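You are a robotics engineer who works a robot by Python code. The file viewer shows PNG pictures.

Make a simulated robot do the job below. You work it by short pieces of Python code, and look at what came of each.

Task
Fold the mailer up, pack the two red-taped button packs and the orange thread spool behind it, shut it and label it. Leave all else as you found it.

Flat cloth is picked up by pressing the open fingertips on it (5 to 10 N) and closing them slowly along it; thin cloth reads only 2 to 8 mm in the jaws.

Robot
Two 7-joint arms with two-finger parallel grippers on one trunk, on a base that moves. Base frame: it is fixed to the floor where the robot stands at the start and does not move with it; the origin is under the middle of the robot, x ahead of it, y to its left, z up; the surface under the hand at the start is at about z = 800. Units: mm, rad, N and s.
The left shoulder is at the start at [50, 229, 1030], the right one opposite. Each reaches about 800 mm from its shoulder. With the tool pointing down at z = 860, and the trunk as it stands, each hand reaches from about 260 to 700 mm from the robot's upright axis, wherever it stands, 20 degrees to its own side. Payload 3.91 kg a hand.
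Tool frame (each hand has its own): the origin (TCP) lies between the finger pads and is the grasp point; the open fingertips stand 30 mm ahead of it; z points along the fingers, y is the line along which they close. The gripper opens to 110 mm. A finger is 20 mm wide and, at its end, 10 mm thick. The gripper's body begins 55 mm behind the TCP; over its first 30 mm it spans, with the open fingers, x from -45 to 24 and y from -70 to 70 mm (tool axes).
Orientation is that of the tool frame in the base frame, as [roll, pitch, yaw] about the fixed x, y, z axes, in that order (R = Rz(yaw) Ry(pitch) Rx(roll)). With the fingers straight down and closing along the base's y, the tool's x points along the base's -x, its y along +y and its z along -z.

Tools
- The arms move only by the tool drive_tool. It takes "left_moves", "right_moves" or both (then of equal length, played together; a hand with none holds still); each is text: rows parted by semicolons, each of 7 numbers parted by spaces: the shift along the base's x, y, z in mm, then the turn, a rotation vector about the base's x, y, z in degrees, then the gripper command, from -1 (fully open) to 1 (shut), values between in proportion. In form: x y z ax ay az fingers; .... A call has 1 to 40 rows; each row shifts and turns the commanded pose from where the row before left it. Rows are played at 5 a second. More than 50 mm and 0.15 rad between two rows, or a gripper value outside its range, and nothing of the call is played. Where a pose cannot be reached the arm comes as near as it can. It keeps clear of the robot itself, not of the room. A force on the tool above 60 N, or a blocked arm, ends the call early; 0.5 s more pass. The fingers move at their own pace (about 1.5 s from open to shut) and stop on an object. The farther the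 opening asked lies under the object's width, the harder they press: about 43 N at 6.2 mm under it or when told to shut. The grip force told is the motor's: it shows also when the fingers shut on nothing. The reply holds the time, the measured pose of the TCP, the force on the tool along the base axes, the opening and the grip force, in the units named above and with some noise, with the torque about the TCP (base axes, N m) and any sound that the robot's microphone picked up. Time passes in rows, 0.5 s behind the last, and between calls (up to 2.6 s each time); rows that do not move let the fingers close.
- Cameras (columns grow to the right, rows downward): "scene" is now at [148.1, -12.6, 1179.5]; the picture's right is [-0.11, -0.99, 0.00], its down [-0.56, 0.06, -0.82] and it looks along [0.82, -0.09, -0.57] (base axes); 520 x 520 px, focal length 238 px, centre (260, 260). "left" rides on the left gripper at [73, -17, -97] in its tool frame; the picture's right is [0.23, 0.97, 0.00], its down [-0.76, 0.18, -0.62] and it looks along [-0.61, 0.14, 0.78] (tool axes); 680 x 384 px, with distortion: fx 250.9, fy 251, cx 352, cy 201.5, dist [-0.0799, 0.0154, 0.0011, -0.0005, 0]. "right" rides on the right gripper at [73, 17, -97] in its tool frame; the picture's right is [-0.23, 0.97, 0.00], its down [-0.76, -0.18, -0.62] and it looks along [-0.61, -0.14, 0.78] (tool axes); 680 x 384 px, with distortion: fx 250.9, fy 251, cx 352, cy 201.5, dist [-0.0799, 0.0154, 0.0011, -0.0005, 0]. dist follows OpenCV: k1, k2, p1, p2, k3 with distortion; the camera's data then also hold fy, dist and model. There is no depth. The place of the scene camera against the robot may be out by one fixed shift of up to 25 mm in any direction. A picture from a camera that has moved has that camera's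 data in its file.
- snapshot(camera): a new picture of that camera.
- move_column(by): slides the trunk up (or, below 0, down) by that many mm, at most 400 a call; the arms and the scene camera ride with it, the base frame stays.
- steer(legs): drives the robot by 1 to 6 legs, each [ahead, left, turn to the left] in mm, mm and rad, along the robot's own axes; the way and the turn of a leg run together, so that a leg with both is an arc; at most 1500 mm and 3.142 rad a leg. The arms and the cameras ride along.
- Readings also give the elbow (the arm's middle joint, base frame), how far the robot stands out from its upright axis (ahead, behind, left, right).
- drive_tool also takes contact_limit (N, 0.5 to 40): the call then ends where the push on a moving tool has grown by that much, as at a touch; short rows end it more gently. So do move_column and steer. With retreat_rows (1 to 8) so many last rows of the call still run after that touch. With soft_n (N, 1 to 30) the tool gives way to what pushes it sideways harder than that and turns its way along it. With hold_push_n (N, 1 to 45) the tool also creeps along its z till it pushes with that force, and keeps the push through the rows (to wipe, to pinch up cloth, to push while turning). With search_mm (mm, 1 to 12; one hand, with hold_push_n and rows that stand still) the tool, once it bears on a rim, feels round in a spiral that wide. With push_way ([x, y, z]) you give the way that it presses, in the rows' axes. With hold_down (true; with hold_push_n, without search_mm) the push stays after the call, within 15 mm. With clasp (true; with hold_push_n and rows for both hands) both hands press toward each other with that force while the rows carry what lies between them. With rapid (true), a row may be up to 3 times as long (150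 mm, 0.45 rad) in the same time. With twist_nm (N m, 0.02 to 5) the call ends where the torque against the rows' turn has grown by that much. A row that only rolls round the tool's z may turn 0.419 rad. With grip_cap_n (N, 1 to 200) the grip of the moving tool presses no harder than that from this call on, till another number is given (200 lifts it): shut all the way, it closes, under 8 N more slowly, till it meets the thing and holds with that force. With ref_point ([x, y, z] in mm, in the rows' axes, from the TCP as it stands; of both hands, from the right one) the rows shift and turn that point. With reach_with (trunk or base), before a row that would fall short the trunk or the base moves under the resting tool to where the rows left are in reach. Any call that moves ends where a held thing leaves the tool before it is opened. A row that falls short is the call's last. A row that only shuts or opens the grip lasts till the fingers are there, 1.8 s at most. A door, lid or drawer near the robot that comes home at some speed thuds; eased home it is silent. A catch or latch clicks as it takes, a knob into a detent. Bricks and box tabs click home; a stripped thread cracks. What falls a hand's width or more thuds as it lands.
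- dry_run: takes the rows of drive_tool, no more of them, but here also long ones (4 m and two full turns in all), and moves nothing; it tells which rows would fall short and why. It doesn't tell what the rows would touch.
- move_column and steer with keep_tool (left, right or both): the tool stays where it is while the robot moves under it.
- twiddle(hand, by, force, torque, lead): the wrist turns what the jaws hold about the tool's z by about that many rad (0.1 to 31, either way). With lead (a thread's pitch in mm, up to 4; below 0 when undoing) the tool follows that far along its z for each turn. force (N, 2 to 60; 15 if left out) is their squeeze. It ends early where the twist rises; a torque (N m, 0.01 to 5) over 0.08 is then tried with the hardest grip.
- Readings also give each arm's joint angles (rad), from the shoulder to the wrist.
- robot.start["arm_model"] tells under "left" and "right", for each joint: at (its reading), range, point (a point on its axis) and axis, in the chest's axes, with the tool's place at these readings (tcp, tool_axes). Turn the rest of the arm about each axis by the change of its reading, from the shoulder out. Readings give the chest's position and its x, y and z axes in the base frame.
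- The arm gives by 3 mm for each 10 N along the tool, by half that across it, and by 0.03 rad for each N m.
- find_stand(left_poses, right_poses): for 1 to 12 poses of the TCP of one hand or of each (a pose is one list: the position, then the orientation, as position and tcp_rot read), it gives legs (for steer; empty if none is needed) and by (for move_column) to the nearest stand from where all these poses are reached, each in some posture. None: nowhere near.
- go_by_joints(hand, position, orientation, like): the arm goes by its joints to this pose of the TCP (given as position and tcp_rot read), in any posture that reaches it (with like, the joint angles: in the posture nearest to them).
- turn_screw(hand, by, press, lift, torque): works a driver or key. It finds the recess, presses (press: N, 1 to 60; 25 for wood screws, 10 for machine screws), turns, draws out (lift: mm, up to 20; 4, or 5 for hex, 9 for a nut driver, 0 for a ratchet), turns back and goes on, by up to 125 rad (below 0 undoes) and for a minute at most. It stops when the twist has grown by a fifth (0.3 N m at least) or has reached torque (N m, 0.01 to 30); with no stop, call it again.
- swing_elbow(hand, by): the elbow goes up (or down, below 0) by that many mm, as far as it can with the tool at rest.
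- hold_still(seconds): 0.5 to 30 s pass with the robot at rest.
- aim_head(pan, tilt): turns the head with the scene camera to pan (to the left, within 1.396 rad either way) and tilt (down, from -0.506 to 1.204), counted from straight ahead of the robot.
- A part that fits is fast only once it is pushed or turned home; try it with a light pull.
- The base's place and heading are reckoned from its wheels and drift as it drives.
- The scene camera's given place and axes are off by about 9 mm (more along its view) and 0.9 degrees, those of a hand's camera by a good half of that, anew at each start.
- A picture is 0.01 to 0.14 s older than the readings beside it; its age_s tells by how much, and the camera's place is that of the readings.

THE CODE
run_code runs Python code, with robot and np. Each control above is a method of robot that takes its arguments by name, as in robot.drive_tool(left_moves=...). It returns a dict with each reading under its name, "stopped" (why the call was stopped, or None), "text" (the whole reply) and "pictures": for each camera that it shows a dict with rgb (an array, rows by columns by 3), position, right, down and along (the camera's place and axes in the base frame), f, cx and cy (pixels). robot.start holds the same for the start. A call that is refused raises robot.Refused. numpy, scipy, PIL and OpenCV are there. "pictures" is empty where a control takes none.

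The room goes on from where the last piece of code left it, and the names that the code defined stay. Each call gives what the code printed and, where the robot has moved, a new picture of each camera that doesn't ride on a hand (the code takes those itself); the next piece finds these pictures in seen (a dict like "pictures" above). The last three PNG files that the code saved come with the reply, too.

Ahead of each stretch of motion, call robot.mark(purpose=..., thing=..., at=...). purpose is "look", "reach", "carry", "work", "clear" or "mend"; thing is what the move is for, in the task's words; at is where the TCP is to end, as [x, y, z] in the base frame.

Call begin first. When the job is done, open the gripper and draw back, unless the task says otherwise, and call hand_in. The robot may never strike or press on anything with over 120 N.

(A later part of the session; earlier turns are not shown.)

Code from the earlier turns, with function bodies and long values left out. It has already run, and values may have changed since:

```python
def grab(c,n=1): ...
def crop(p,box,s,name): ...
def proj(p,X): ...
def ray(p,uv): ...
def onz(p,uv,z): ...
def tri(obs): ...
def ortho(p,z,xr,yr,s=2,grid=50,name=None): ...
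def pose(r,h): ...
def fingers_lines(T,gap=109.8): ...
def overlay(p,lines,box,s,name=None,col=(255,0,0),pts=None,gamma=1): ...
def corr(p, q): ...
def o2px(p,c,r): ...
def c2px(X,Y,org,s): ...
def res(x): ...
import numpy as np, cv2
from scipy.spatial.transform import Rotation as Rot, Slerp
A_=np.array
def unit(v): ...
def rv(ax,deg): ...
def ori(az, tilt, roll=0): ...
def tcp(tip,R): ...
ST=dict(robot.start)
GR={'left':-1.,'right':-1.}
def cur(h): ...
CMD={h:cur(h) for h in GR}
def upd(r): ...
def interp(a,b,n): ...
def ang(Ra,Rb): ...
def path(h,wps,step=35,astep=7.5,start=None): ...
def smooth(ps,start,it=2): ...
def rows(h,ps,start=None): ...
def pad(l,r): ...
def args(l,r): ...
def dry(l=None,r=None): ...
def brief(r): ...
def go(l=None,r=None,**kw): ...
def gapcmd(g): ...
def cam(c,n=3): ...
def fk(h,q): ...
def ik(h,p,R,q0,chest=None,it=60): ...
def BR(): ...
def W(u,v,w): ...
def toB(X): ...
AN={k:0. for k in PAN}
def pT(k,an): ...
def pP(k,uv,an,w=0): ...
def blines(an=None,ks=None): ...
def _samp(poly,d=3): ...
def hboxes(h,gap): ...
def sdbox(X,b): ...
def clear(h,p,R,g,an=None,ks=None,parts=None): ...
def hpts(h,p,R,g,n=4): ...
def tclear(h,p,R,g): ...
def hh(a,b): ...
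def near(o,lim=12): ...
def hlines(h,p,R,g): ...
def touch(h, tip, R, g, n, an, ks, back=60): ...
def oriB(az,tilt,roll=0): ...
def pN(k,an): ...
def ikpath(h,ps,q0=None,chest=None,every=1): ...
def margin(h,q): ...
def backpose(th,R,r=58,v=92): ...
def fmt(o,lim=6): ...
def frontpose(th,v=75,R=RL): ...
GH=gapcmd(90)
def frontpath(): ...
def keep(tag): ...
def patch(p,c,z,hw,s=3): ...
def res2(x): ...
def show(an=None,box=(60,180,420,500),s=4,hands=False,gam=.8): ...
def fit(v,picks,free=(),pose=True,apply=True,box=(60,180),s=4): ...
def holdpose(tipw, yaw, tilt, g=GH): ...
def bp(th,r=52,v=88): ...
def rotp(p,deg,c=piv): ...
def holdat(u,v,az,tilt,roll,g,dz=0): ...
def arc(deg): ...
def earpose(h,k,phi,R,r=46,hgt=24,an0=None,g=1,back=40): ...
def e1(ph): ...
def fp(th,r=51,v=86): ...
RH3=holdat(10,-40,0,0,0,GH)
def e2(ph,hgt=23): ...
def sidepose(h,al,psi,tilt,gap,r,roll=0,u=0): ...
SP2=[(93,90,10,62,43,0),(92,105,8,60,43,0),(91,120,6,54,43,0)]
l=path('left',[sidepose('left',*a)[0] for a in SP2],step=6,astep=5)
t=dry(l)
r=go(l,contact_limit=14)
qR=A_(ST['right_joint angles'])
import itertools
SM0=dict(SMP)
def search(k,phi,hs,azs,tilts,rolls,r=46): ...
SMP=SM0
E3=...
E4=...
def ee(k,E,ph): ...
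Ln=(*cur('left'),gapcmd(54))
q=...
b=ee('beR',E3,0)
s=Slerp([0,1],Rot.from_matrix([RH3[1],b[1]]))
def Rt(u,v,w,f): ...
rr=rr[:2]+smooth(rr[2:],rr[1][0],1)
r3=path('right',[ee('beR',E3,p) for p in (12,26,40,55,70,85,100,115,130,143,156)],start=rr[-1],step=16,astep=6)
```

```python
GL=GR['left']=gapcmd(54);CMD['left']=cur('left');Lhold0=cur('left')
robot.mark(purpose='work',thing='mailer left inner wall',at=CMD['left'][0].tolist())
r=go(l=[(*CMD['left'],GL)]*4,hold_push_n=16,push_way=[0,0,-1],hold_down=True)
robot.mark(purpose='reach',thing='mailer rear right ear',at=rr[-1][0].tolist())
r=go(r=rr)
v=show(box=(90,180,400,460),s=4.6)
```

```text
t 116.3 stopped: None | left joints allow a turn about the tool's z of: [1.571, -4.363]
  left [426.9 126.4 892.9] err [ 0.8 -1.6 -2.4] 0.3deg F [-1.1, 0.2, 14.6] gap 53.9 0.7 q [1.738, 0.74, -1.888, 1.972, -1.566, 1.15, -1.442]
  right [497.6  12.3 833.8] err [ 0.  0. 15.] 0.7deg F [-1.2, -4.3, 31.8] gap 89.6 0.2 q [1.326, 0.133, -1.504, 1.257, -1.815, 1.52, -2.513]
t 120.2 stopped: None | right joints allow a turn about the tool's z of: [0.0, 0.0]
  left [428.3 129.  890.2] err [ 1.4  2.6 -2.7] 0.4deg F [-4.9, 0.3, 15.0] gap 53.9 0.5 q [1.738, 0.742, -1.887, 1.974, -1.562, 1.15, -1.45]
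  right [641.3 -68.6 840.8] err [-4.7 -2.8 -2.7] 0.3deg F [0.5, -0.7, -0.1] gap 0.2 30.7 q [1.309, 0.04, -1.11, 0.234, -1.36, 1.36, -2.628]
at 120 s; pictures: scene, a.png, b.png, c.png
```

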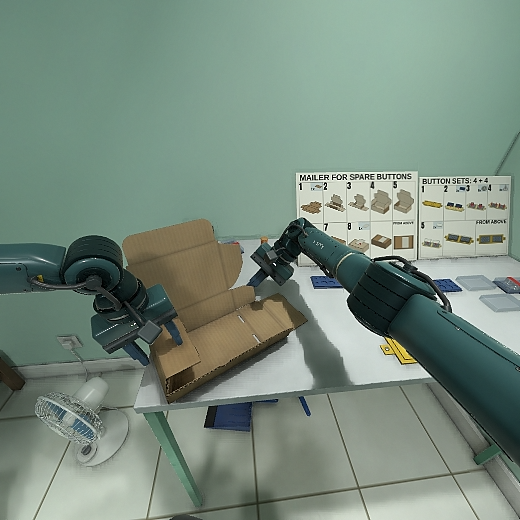

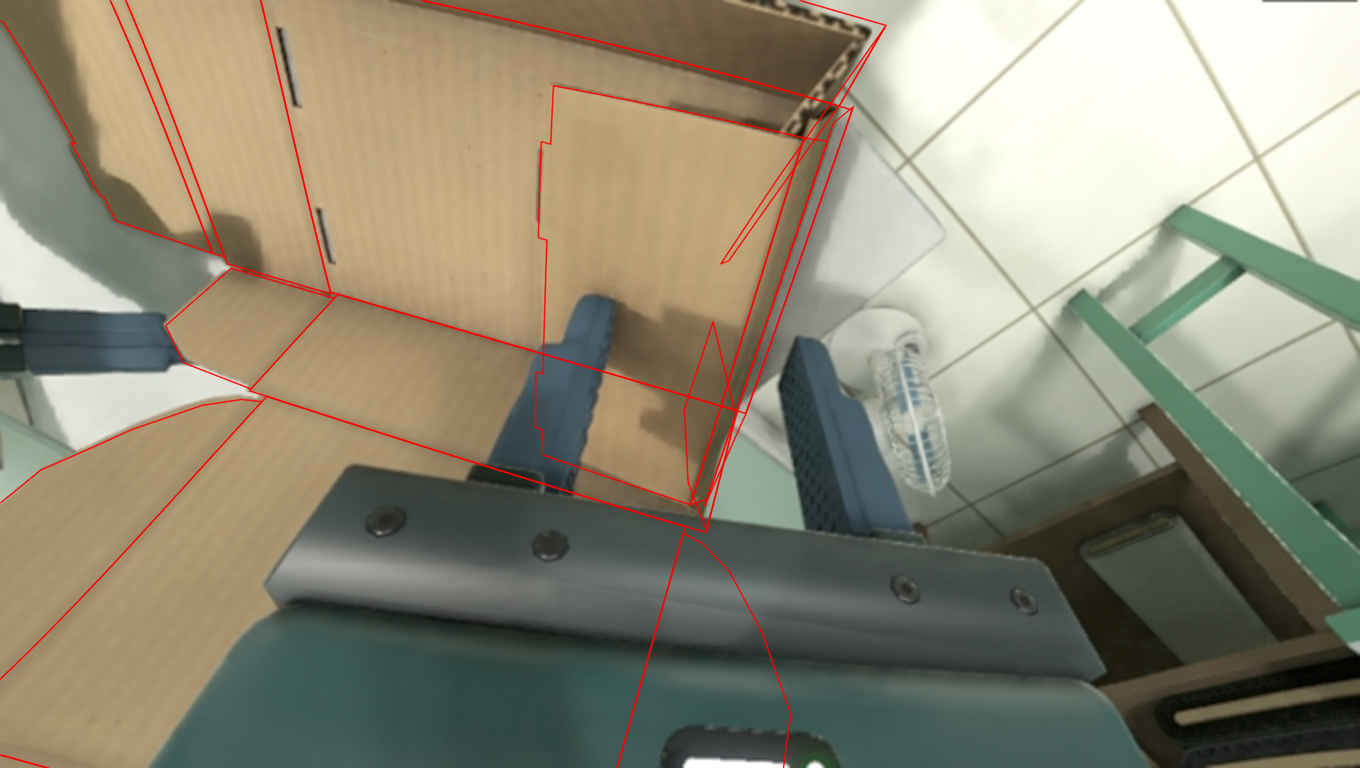

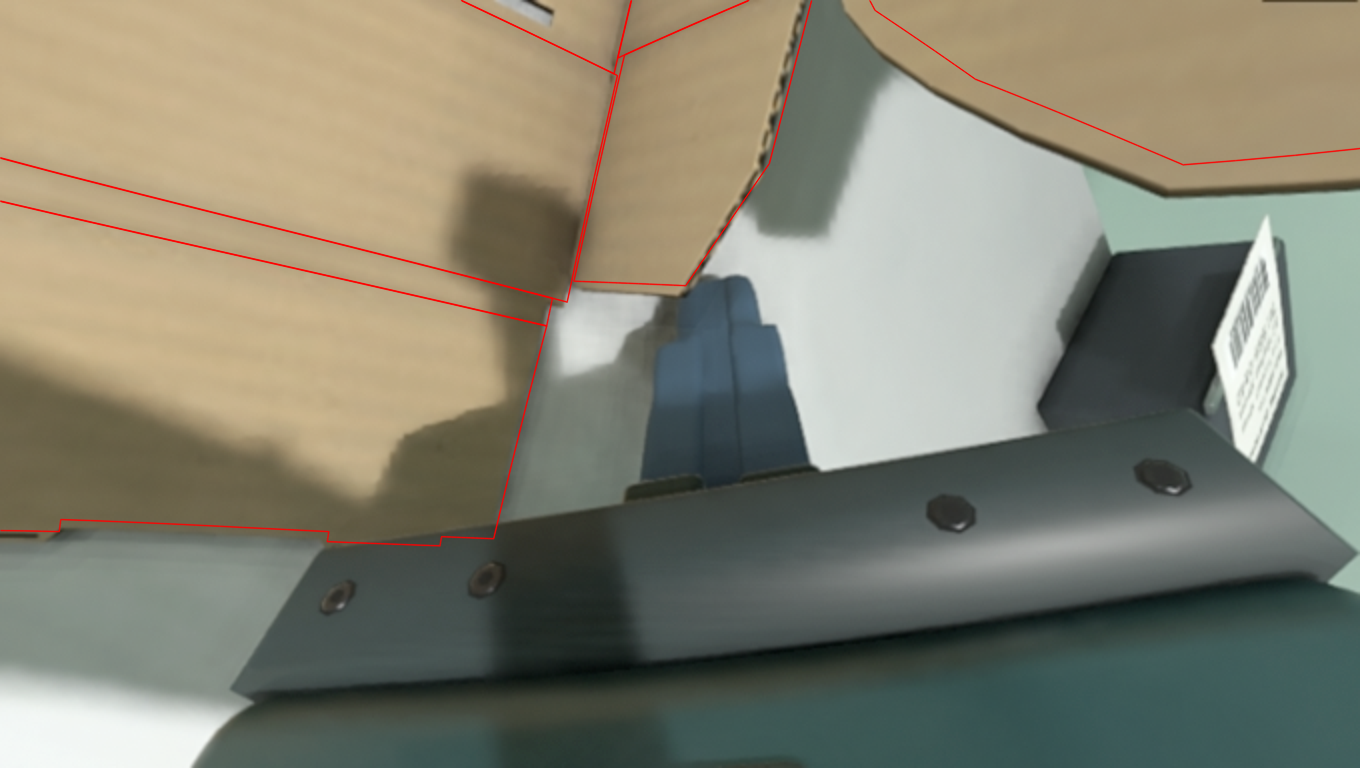

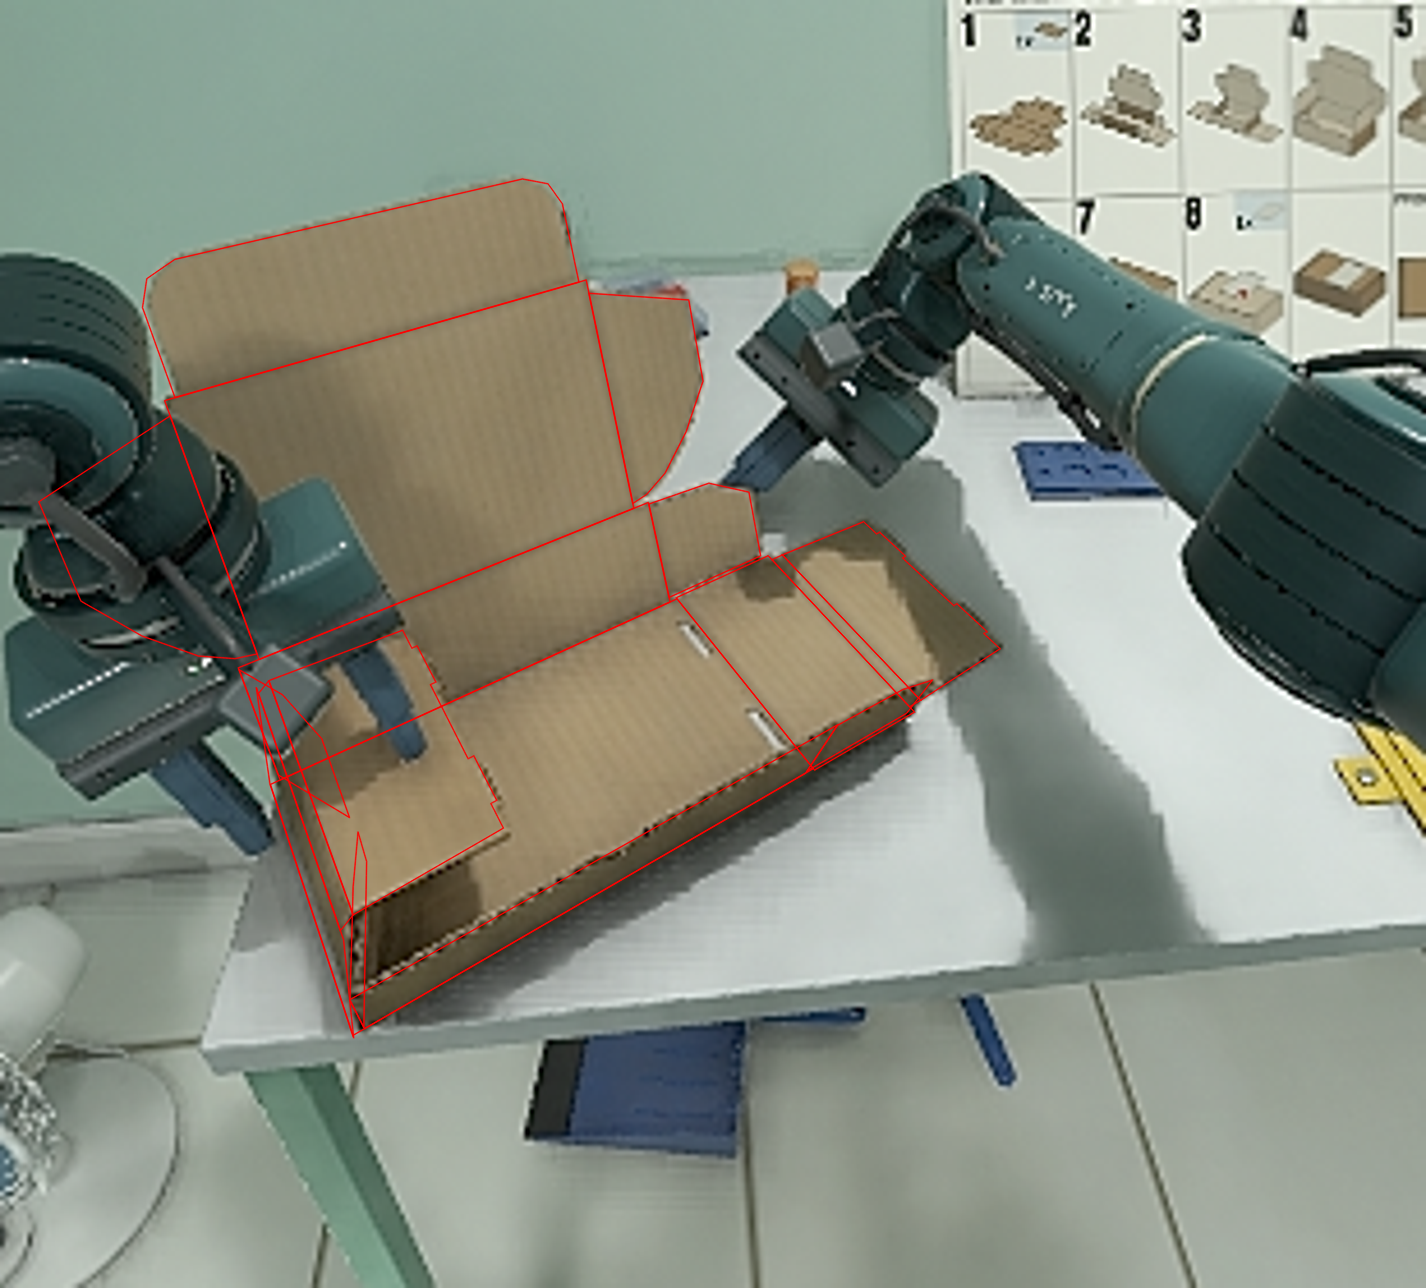

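```python
E3['r']=[44,45,47,48,48]
r3=path('right',[(ee('beR',E3,0)[0]+BR()@[4,0,0],ee('beR',E3,0)[1],1)]+[ee('beR',E3,p) for p in (12,26,40,55,70,85,100,115,130,143,154)],step=16,astep=6);t=dry(r=r3)
robot.mark(purpose='work',thing='mailer rear right ear',at=r3[-1][0].tolist())
r=go(r=r3);print(A_(r['right_ft_force'])@BR())
v=show({'beR':154},box=(90,180,400,460),s=4.6)
```

```text
every row is in reach
t 124.2 stopped: None | right joints allow a turn about the tool's z of: [5.585, -1.047]
  left [428.3 129.1 889.7] err [ 1.4  2.7 -3.2] 0.5deg F [-4.2, 0.4, 14.9] gap 54.0 0.2 q [1.737, 0.742, -1.888, 1.972, -1.562, 1.15, -1.45]
  right [543.5 -16.3 848.9] err [-1.5 -1.5 -4.2] 0.4deg F [-0.2, 0.2, 1.5] gap 0.2 30.6 q [1.044, 0.387, -1.098, 1.147, -1.285, 1.173, -1.855]
[-0.083  0.27   1.5  ]
at 124 s; pictures: scene, a.png, b.png, c.png
```

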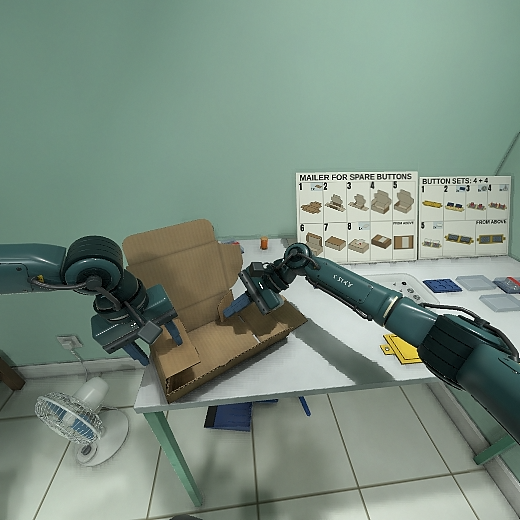

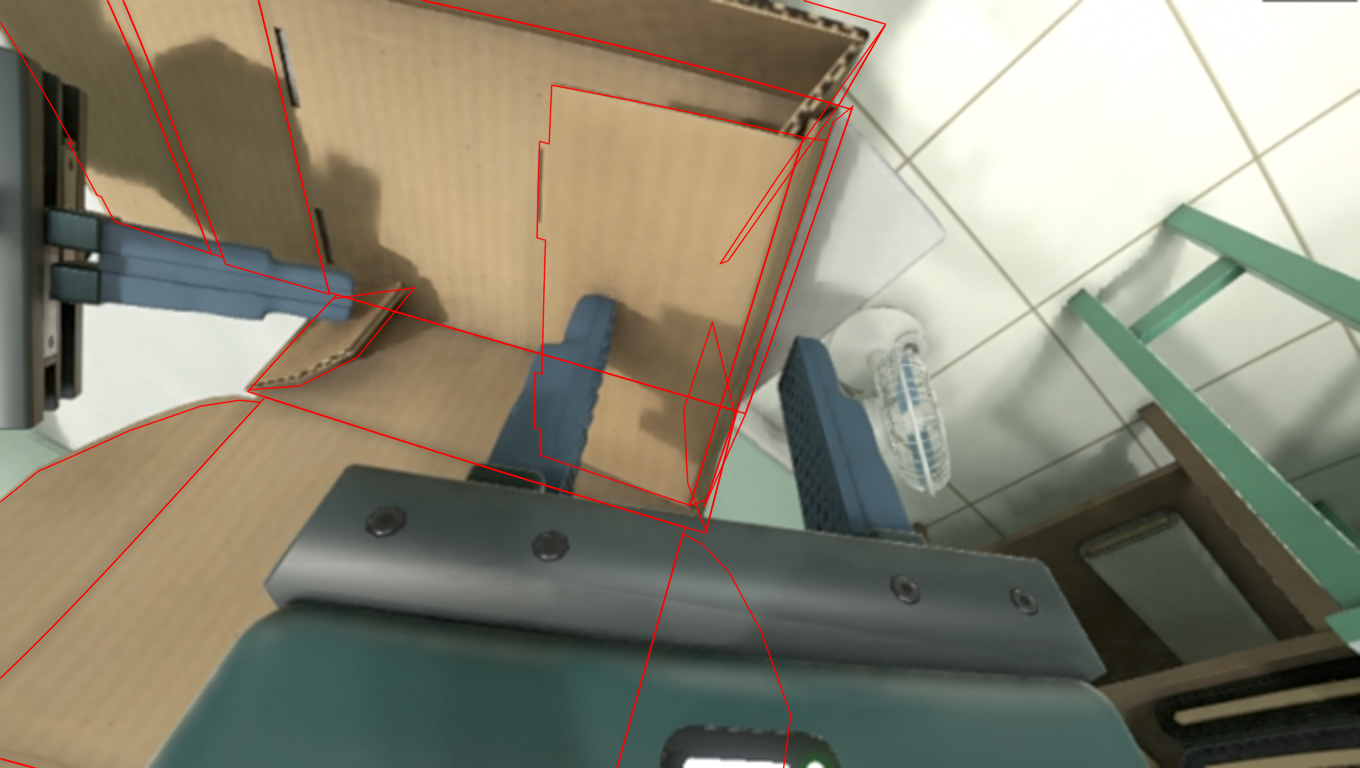

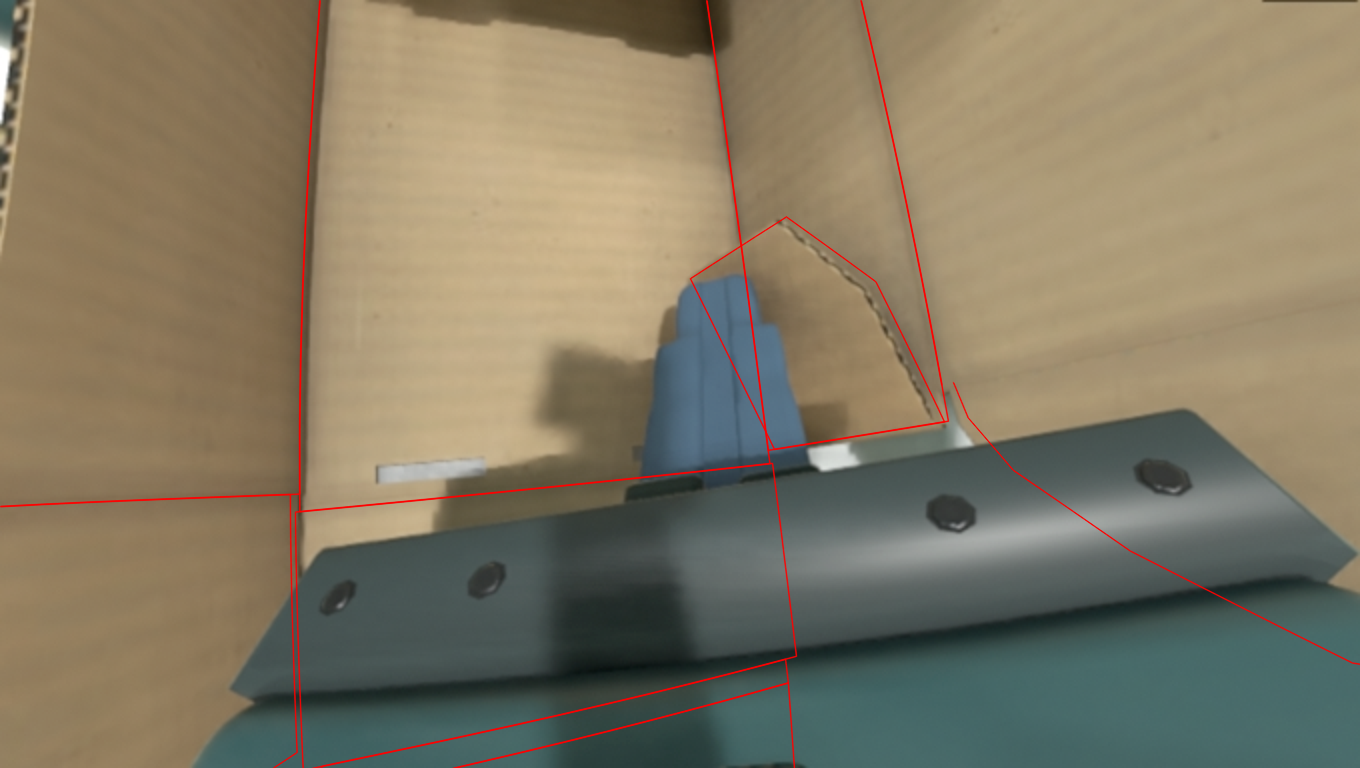

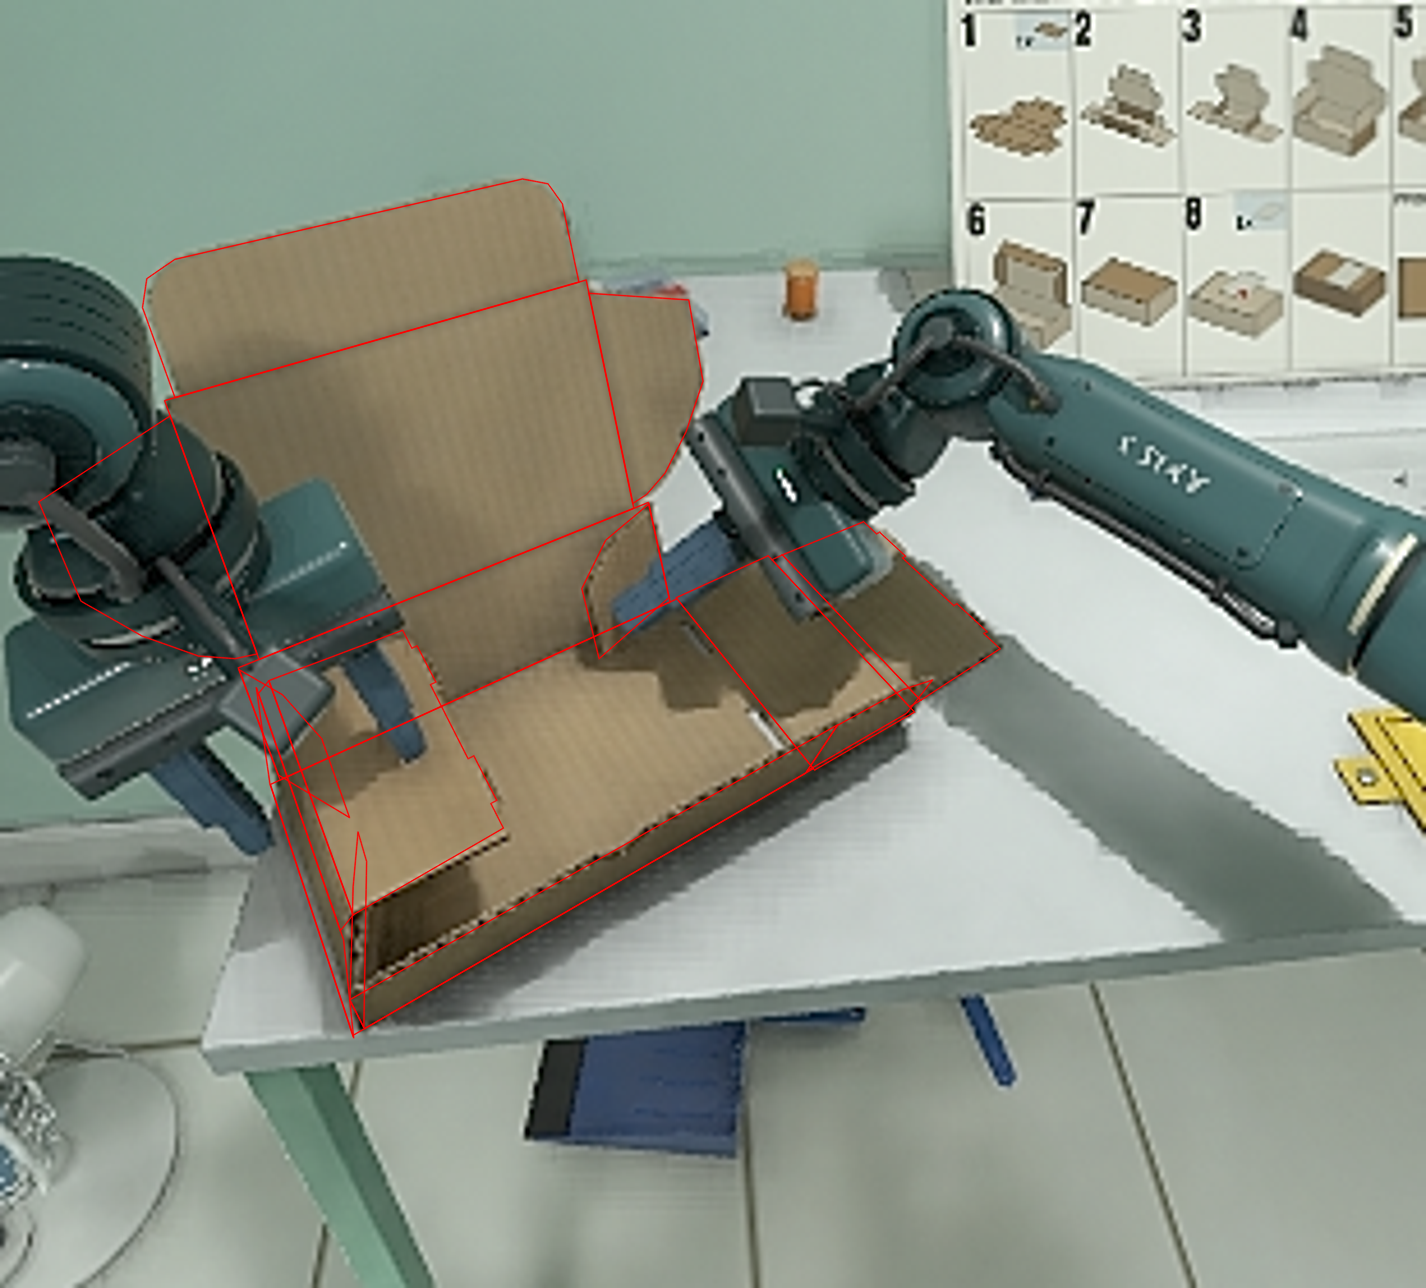

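```python
import inspect
robot.mark(purpose='work',thing='rear right ear of the mailer',at=[float(x) for x in cur('right')[0]])
r=robot.hold_still(seconds=4); upd(r); brief(r)
v=show({'beR':150})
```

```text
t 128.2 stopped: None | 
  left [427.8 127.4 889.3] err [ 0.9  1.  -3.6] 0.3deg F [-4.8, 1.3, 15.1] gap 54.0 0.1 q [1.737, 0.74, -1.888, 1.972, -1.564, 1.15, -1.45]
  right [543.4 -16.4 848.5] err [-1.6 -1.6 -4.6] 0.4deg F [-0.4, 0.1, 0.6] gap 0.2 30.8 q [1.044, 0.387, -1.098, 1.148, -1.286, 1.173, -1.855]
at 128 s; pictures: scene, a.png, b.png, c.png
```

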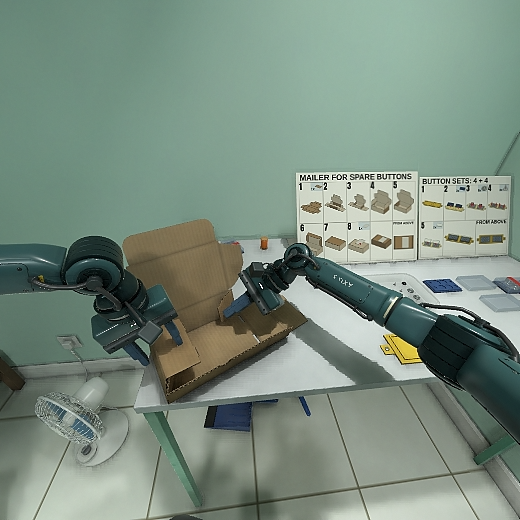

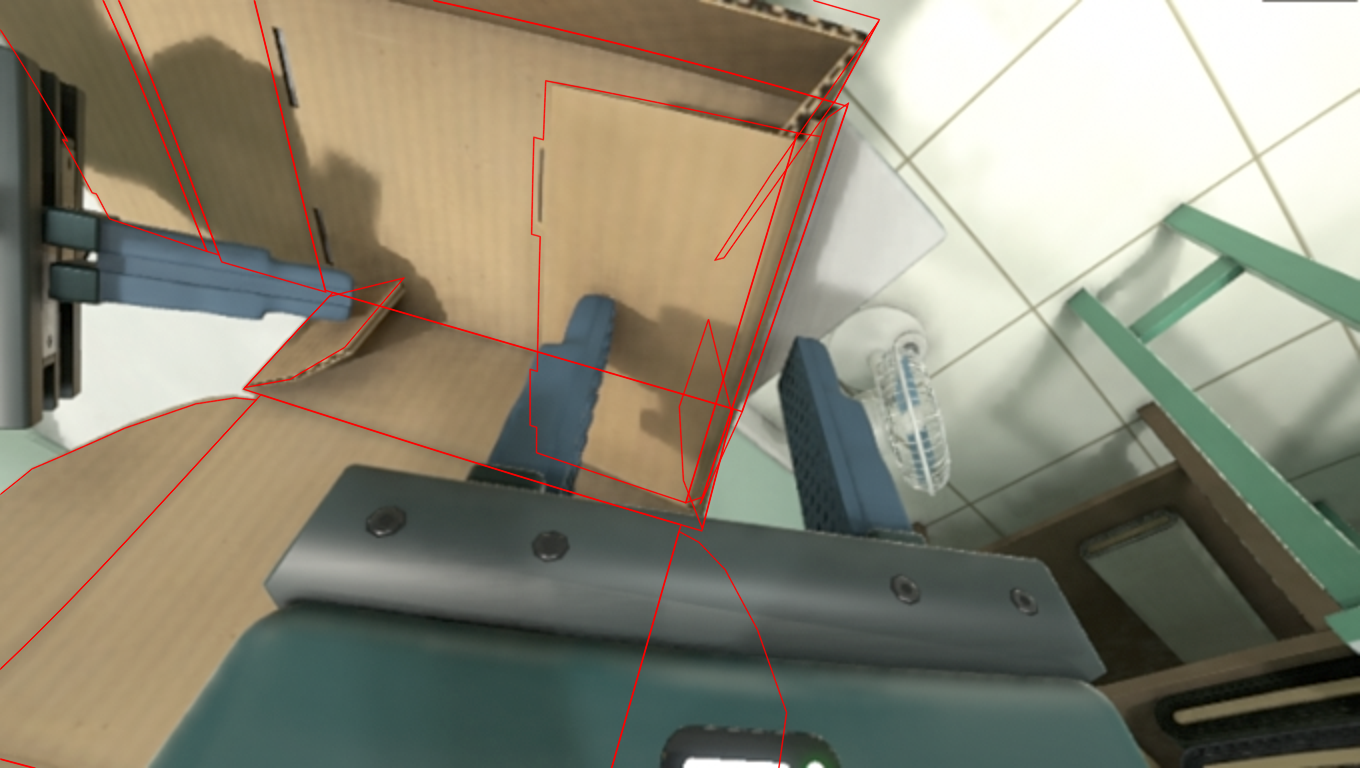

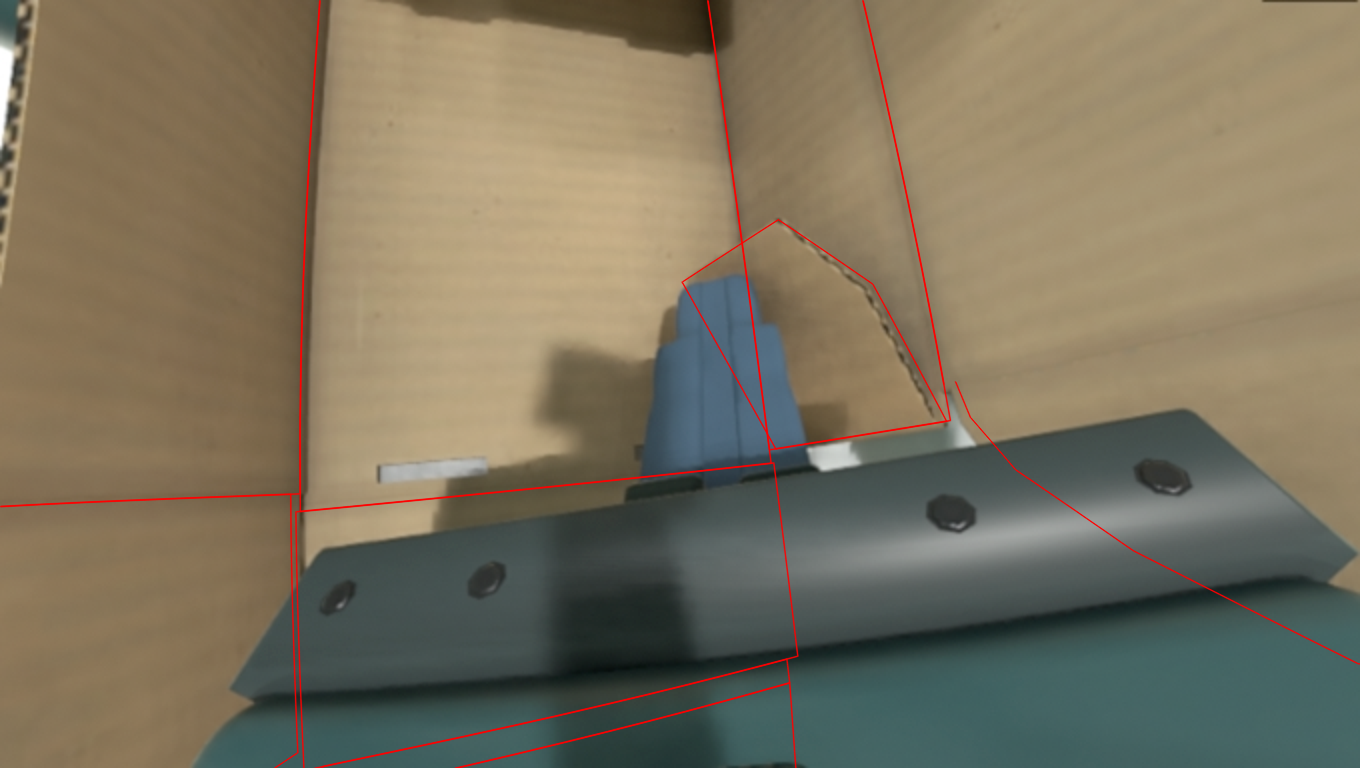

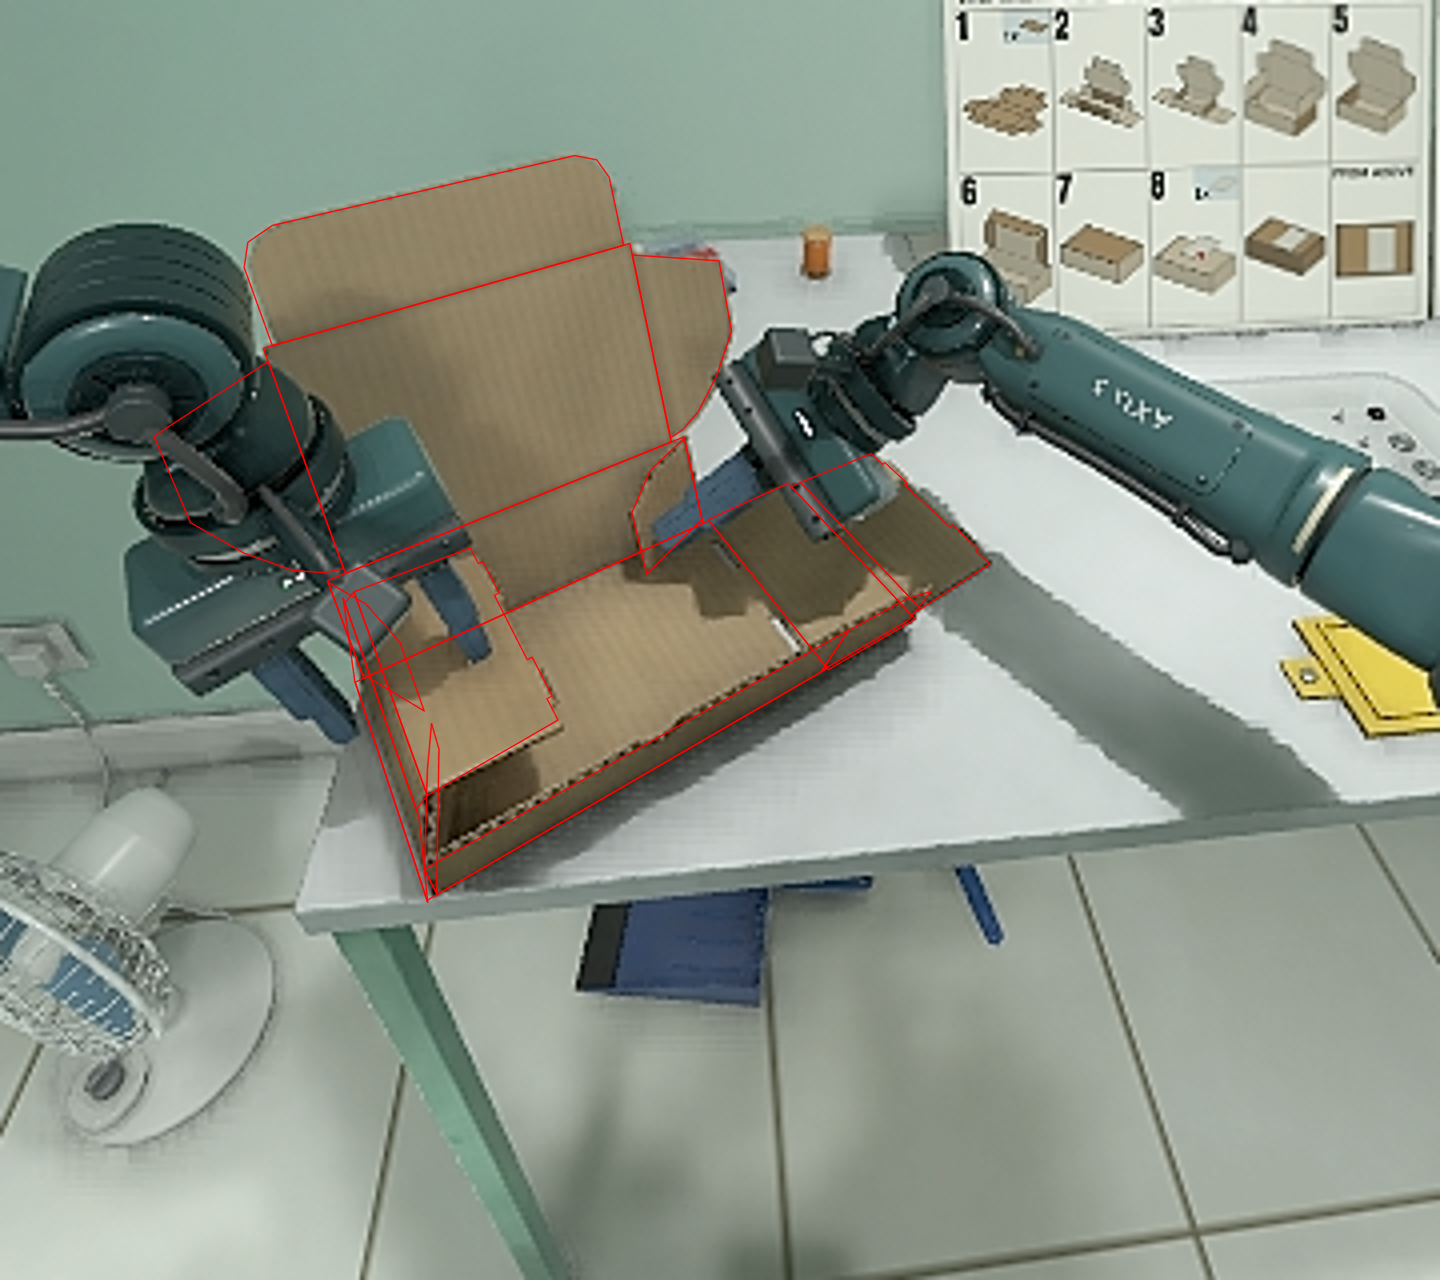

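```python
def tipB(p,R): return np.round(toB(p+R[:,2]*30),1)
AN['beR']=90
for ph in (150,130,110,90):
    p,R,g=ee('beR',E3,ph);print('beR',ph,tipB(p,R))
for ph in (0,30,60,90,120,140,156):
    p,R,g=ee('feR',E4,ph);print('feR',ph,np.round(p),tipB(p,R),fmt(clear('right',p,R,g,{'feR':ph})),round(tclear('right',p,R,g),1),hh((*cur('left')[:2],GR['left']),(p,R,g)))
print(cur('right'),tipB(*cur('right')[:2]))
```

```text
beR 150 [ 44.6 -68.   33.7]
beR 130 [ 34.9 -80.3  36.9]
beR 110 [ 29.4 -97.3  39.2]
beR 90 [  30.2 -114.9   39.5]
feR 0 [ 464. -152.  839.] [ -86.6 -150.3   19.6] {'feR': (0.1, 'fin+')} 9.9 210.0
feR 30 [ 487. -142.  847.] [ -64.6 -151.4   27.6] {'feR': (0.0, 'tip+')} 18.5 203.3
feR 60 [ 503. -120.  856.] [ -43.5 -139.1   35.3] {'feR': (0.1, 'tip+')} 27.0 186.2
feR 90 [504. -90. 861.] [ -31.2 -113.4   39.8] {'feR': (0.0, 'tip-')} 32.6 158.7
feR 120 [495. -68. 861.] [-31.9 -89.9  39.5] {'feR': (0.1, 'tip-')} 33.4 135.3
feR 140 [483. -57. 858.] [-39.3 -74.8  36.8] {'feR': (0.1, 'tip-')} 30.2 121.6
feR 156 [471. -53. 855.] [-48.8 -65.3  33.4] {'feR': (-0.0, 'tip-')} 26.5 115.0
(array([543.4, -16.4, 848.5]), array([[-0.651,  0.754, -0.085],
       [ 0.428,  0.457,  0.78 ],
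       [ 0.627,  0.471, -0.62 ]])) [ 44.1 -67.1  28.4]
at 128 s; pictures: none, as the robot has not moved
```

```python
def tp(u,v,w,az,tilt,roll,g=1):
    R=oriB(az,tilt,roll);return (tcp(W(u,v,w),R),R,g)
wp=[tp(24,-80,38,69,50,-73),tp(12,-115,44,68,48,-72),tp(0,-165,50,66,50,-76),tp(-45,-192,46,63,52,-82),tp(-98,-190,36,62,54,-85),tp(-101,-162,25,62,54,-85)]
wp+= [ee('feR',E4,ph) for ph in (0,)]
P=path('right',[(*w,32) for w in wp])
print(type(P),len(P),P[0] if len(P) else None)
for p,R,g in [x[:3] for x in P]:
    print(tipB(p,R),fmt(clear('right',p,R,g,{'beR':95}),12),round(tclear('right',p,R,g)))
```

```text
<class 'list'> 11 (array([531.875, -36.593, 858.784]), array([[-0.672,  0.735, -0.091],
       [ 0.429,  0.487,  0.761],
       [ 0.604,  0.472, -0.643]]), np.float64(1.0))
[ 24. -80.  38.] {'beR': (-6.4, 'fin+')} 29
[ 18.  -97.5  41. ] {'beR': (-6.3, 'tip+')} 32
[  12. -115.   44.] {'beR': (6.0, 'tip+')} 35
[   6. -140.   47.] {} 38
[   0. -165.   50.] {} 41
[ -22.5 -178.5   48. ] {} 39
[ -45. -192.   46.] {} 36
[ -71.5 -191.    41. ] {} 31
[ -98. -190.   36.] {} 26
[-101. -162.   25.] {} 15
[ -86.6 -150.3   19.6] {'feR': (0.1, 'fin+')} 10
at 128 s; pictures: none, as the robot has not moved
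```

```python
fold=[ee('feR',E4,ph) for ph in (0,15,30,45,60,75,90,105,120,135,146,157)]
ups=lambda w,dz:(w[0]+[0,0,dz],w[1],w[2])
wp=[tp(24,-80,40,69,50,-73),tp(12,-115,46,68,48,-72),tp(0,-165,52,66,50,-76),tp(-45,-192,48,63,52,-82),tp(-96,-192,38,62,54,-85),tp(-102,-166,28,62,54,-85)]
P1=path('right',[(*w,30) for w in wp])
P2=path('right',[(*ups(w,3),16) for w in fold],start=P1[-1])
print(len(P1),len(P2));dry(r=P1+P2)
```

```text
10 13
every row is in reach
at 128 s; pictures: scene
```

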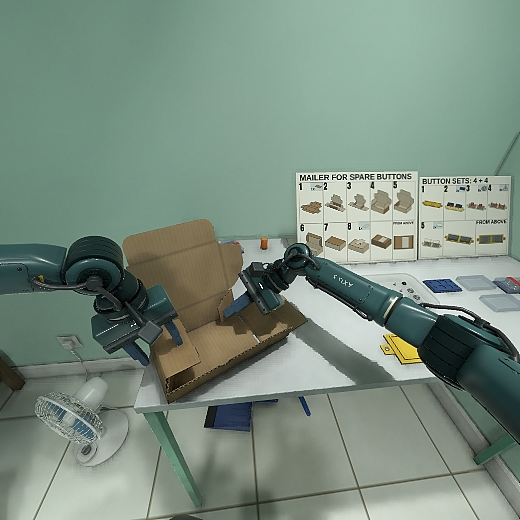

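```python
robot.mark(purpose='reach',thing='front right ear of the mailer',at=[float(x) for x in P1[-1][0]])
r=go(r=P1)
robot.mark(purpose='work',thing='front right ear of the mailer',at=[float(x) for x in P2[-1][0]])
r=go(r=P2)
v=show({'feR':152,'beR':90})
```

```text
t 130.6 stopped: None | right joints allow a turn about the tool's z of: [5.585, -1.222]
  left [427.9 127.4 889.2] err [ 1.   1.  -3.7] 0.3deg F [-5.2, 2.3, 15.1] gap 53.7 0.0 q [1.737, 0.74, -1.888, 1.972, -1.564, 1.15, -1.45]
  right [ 458.  -174.   839.7] err [ 0.1 -1.  -7.4] 0.3deg F [0.5, 0.5, 0.3] gap 0.2 30.3 q [0.764, 0.939, -0.962, 1.623, -1.136, 1.093, -1.845]
t 133.6 stopped: None | right joints allow a turn about the tool's z of: [4.887, -1.571]
  left [429.1 127.8 889.1] err [ 2.2  1.4 -3.8] 0.2deg F [-0.6, -0.2, 15.3] gap 54.3 0.3 q [1.737, 0.742, -1.888, 1.972, -1.569, 1.147, -1.443]
  right [469.8 -55.  853.7] err [-0.3 -2.2 -4. ] 0.3deg F [0.9, -0.4, 1.3] gap 0.2 30.3 q [1.101, 0.45, -1.192, 1.223, -1.185, 1.517, -1.393]
at 134 s; pictures: scene, a.png, b.png, c.png
```

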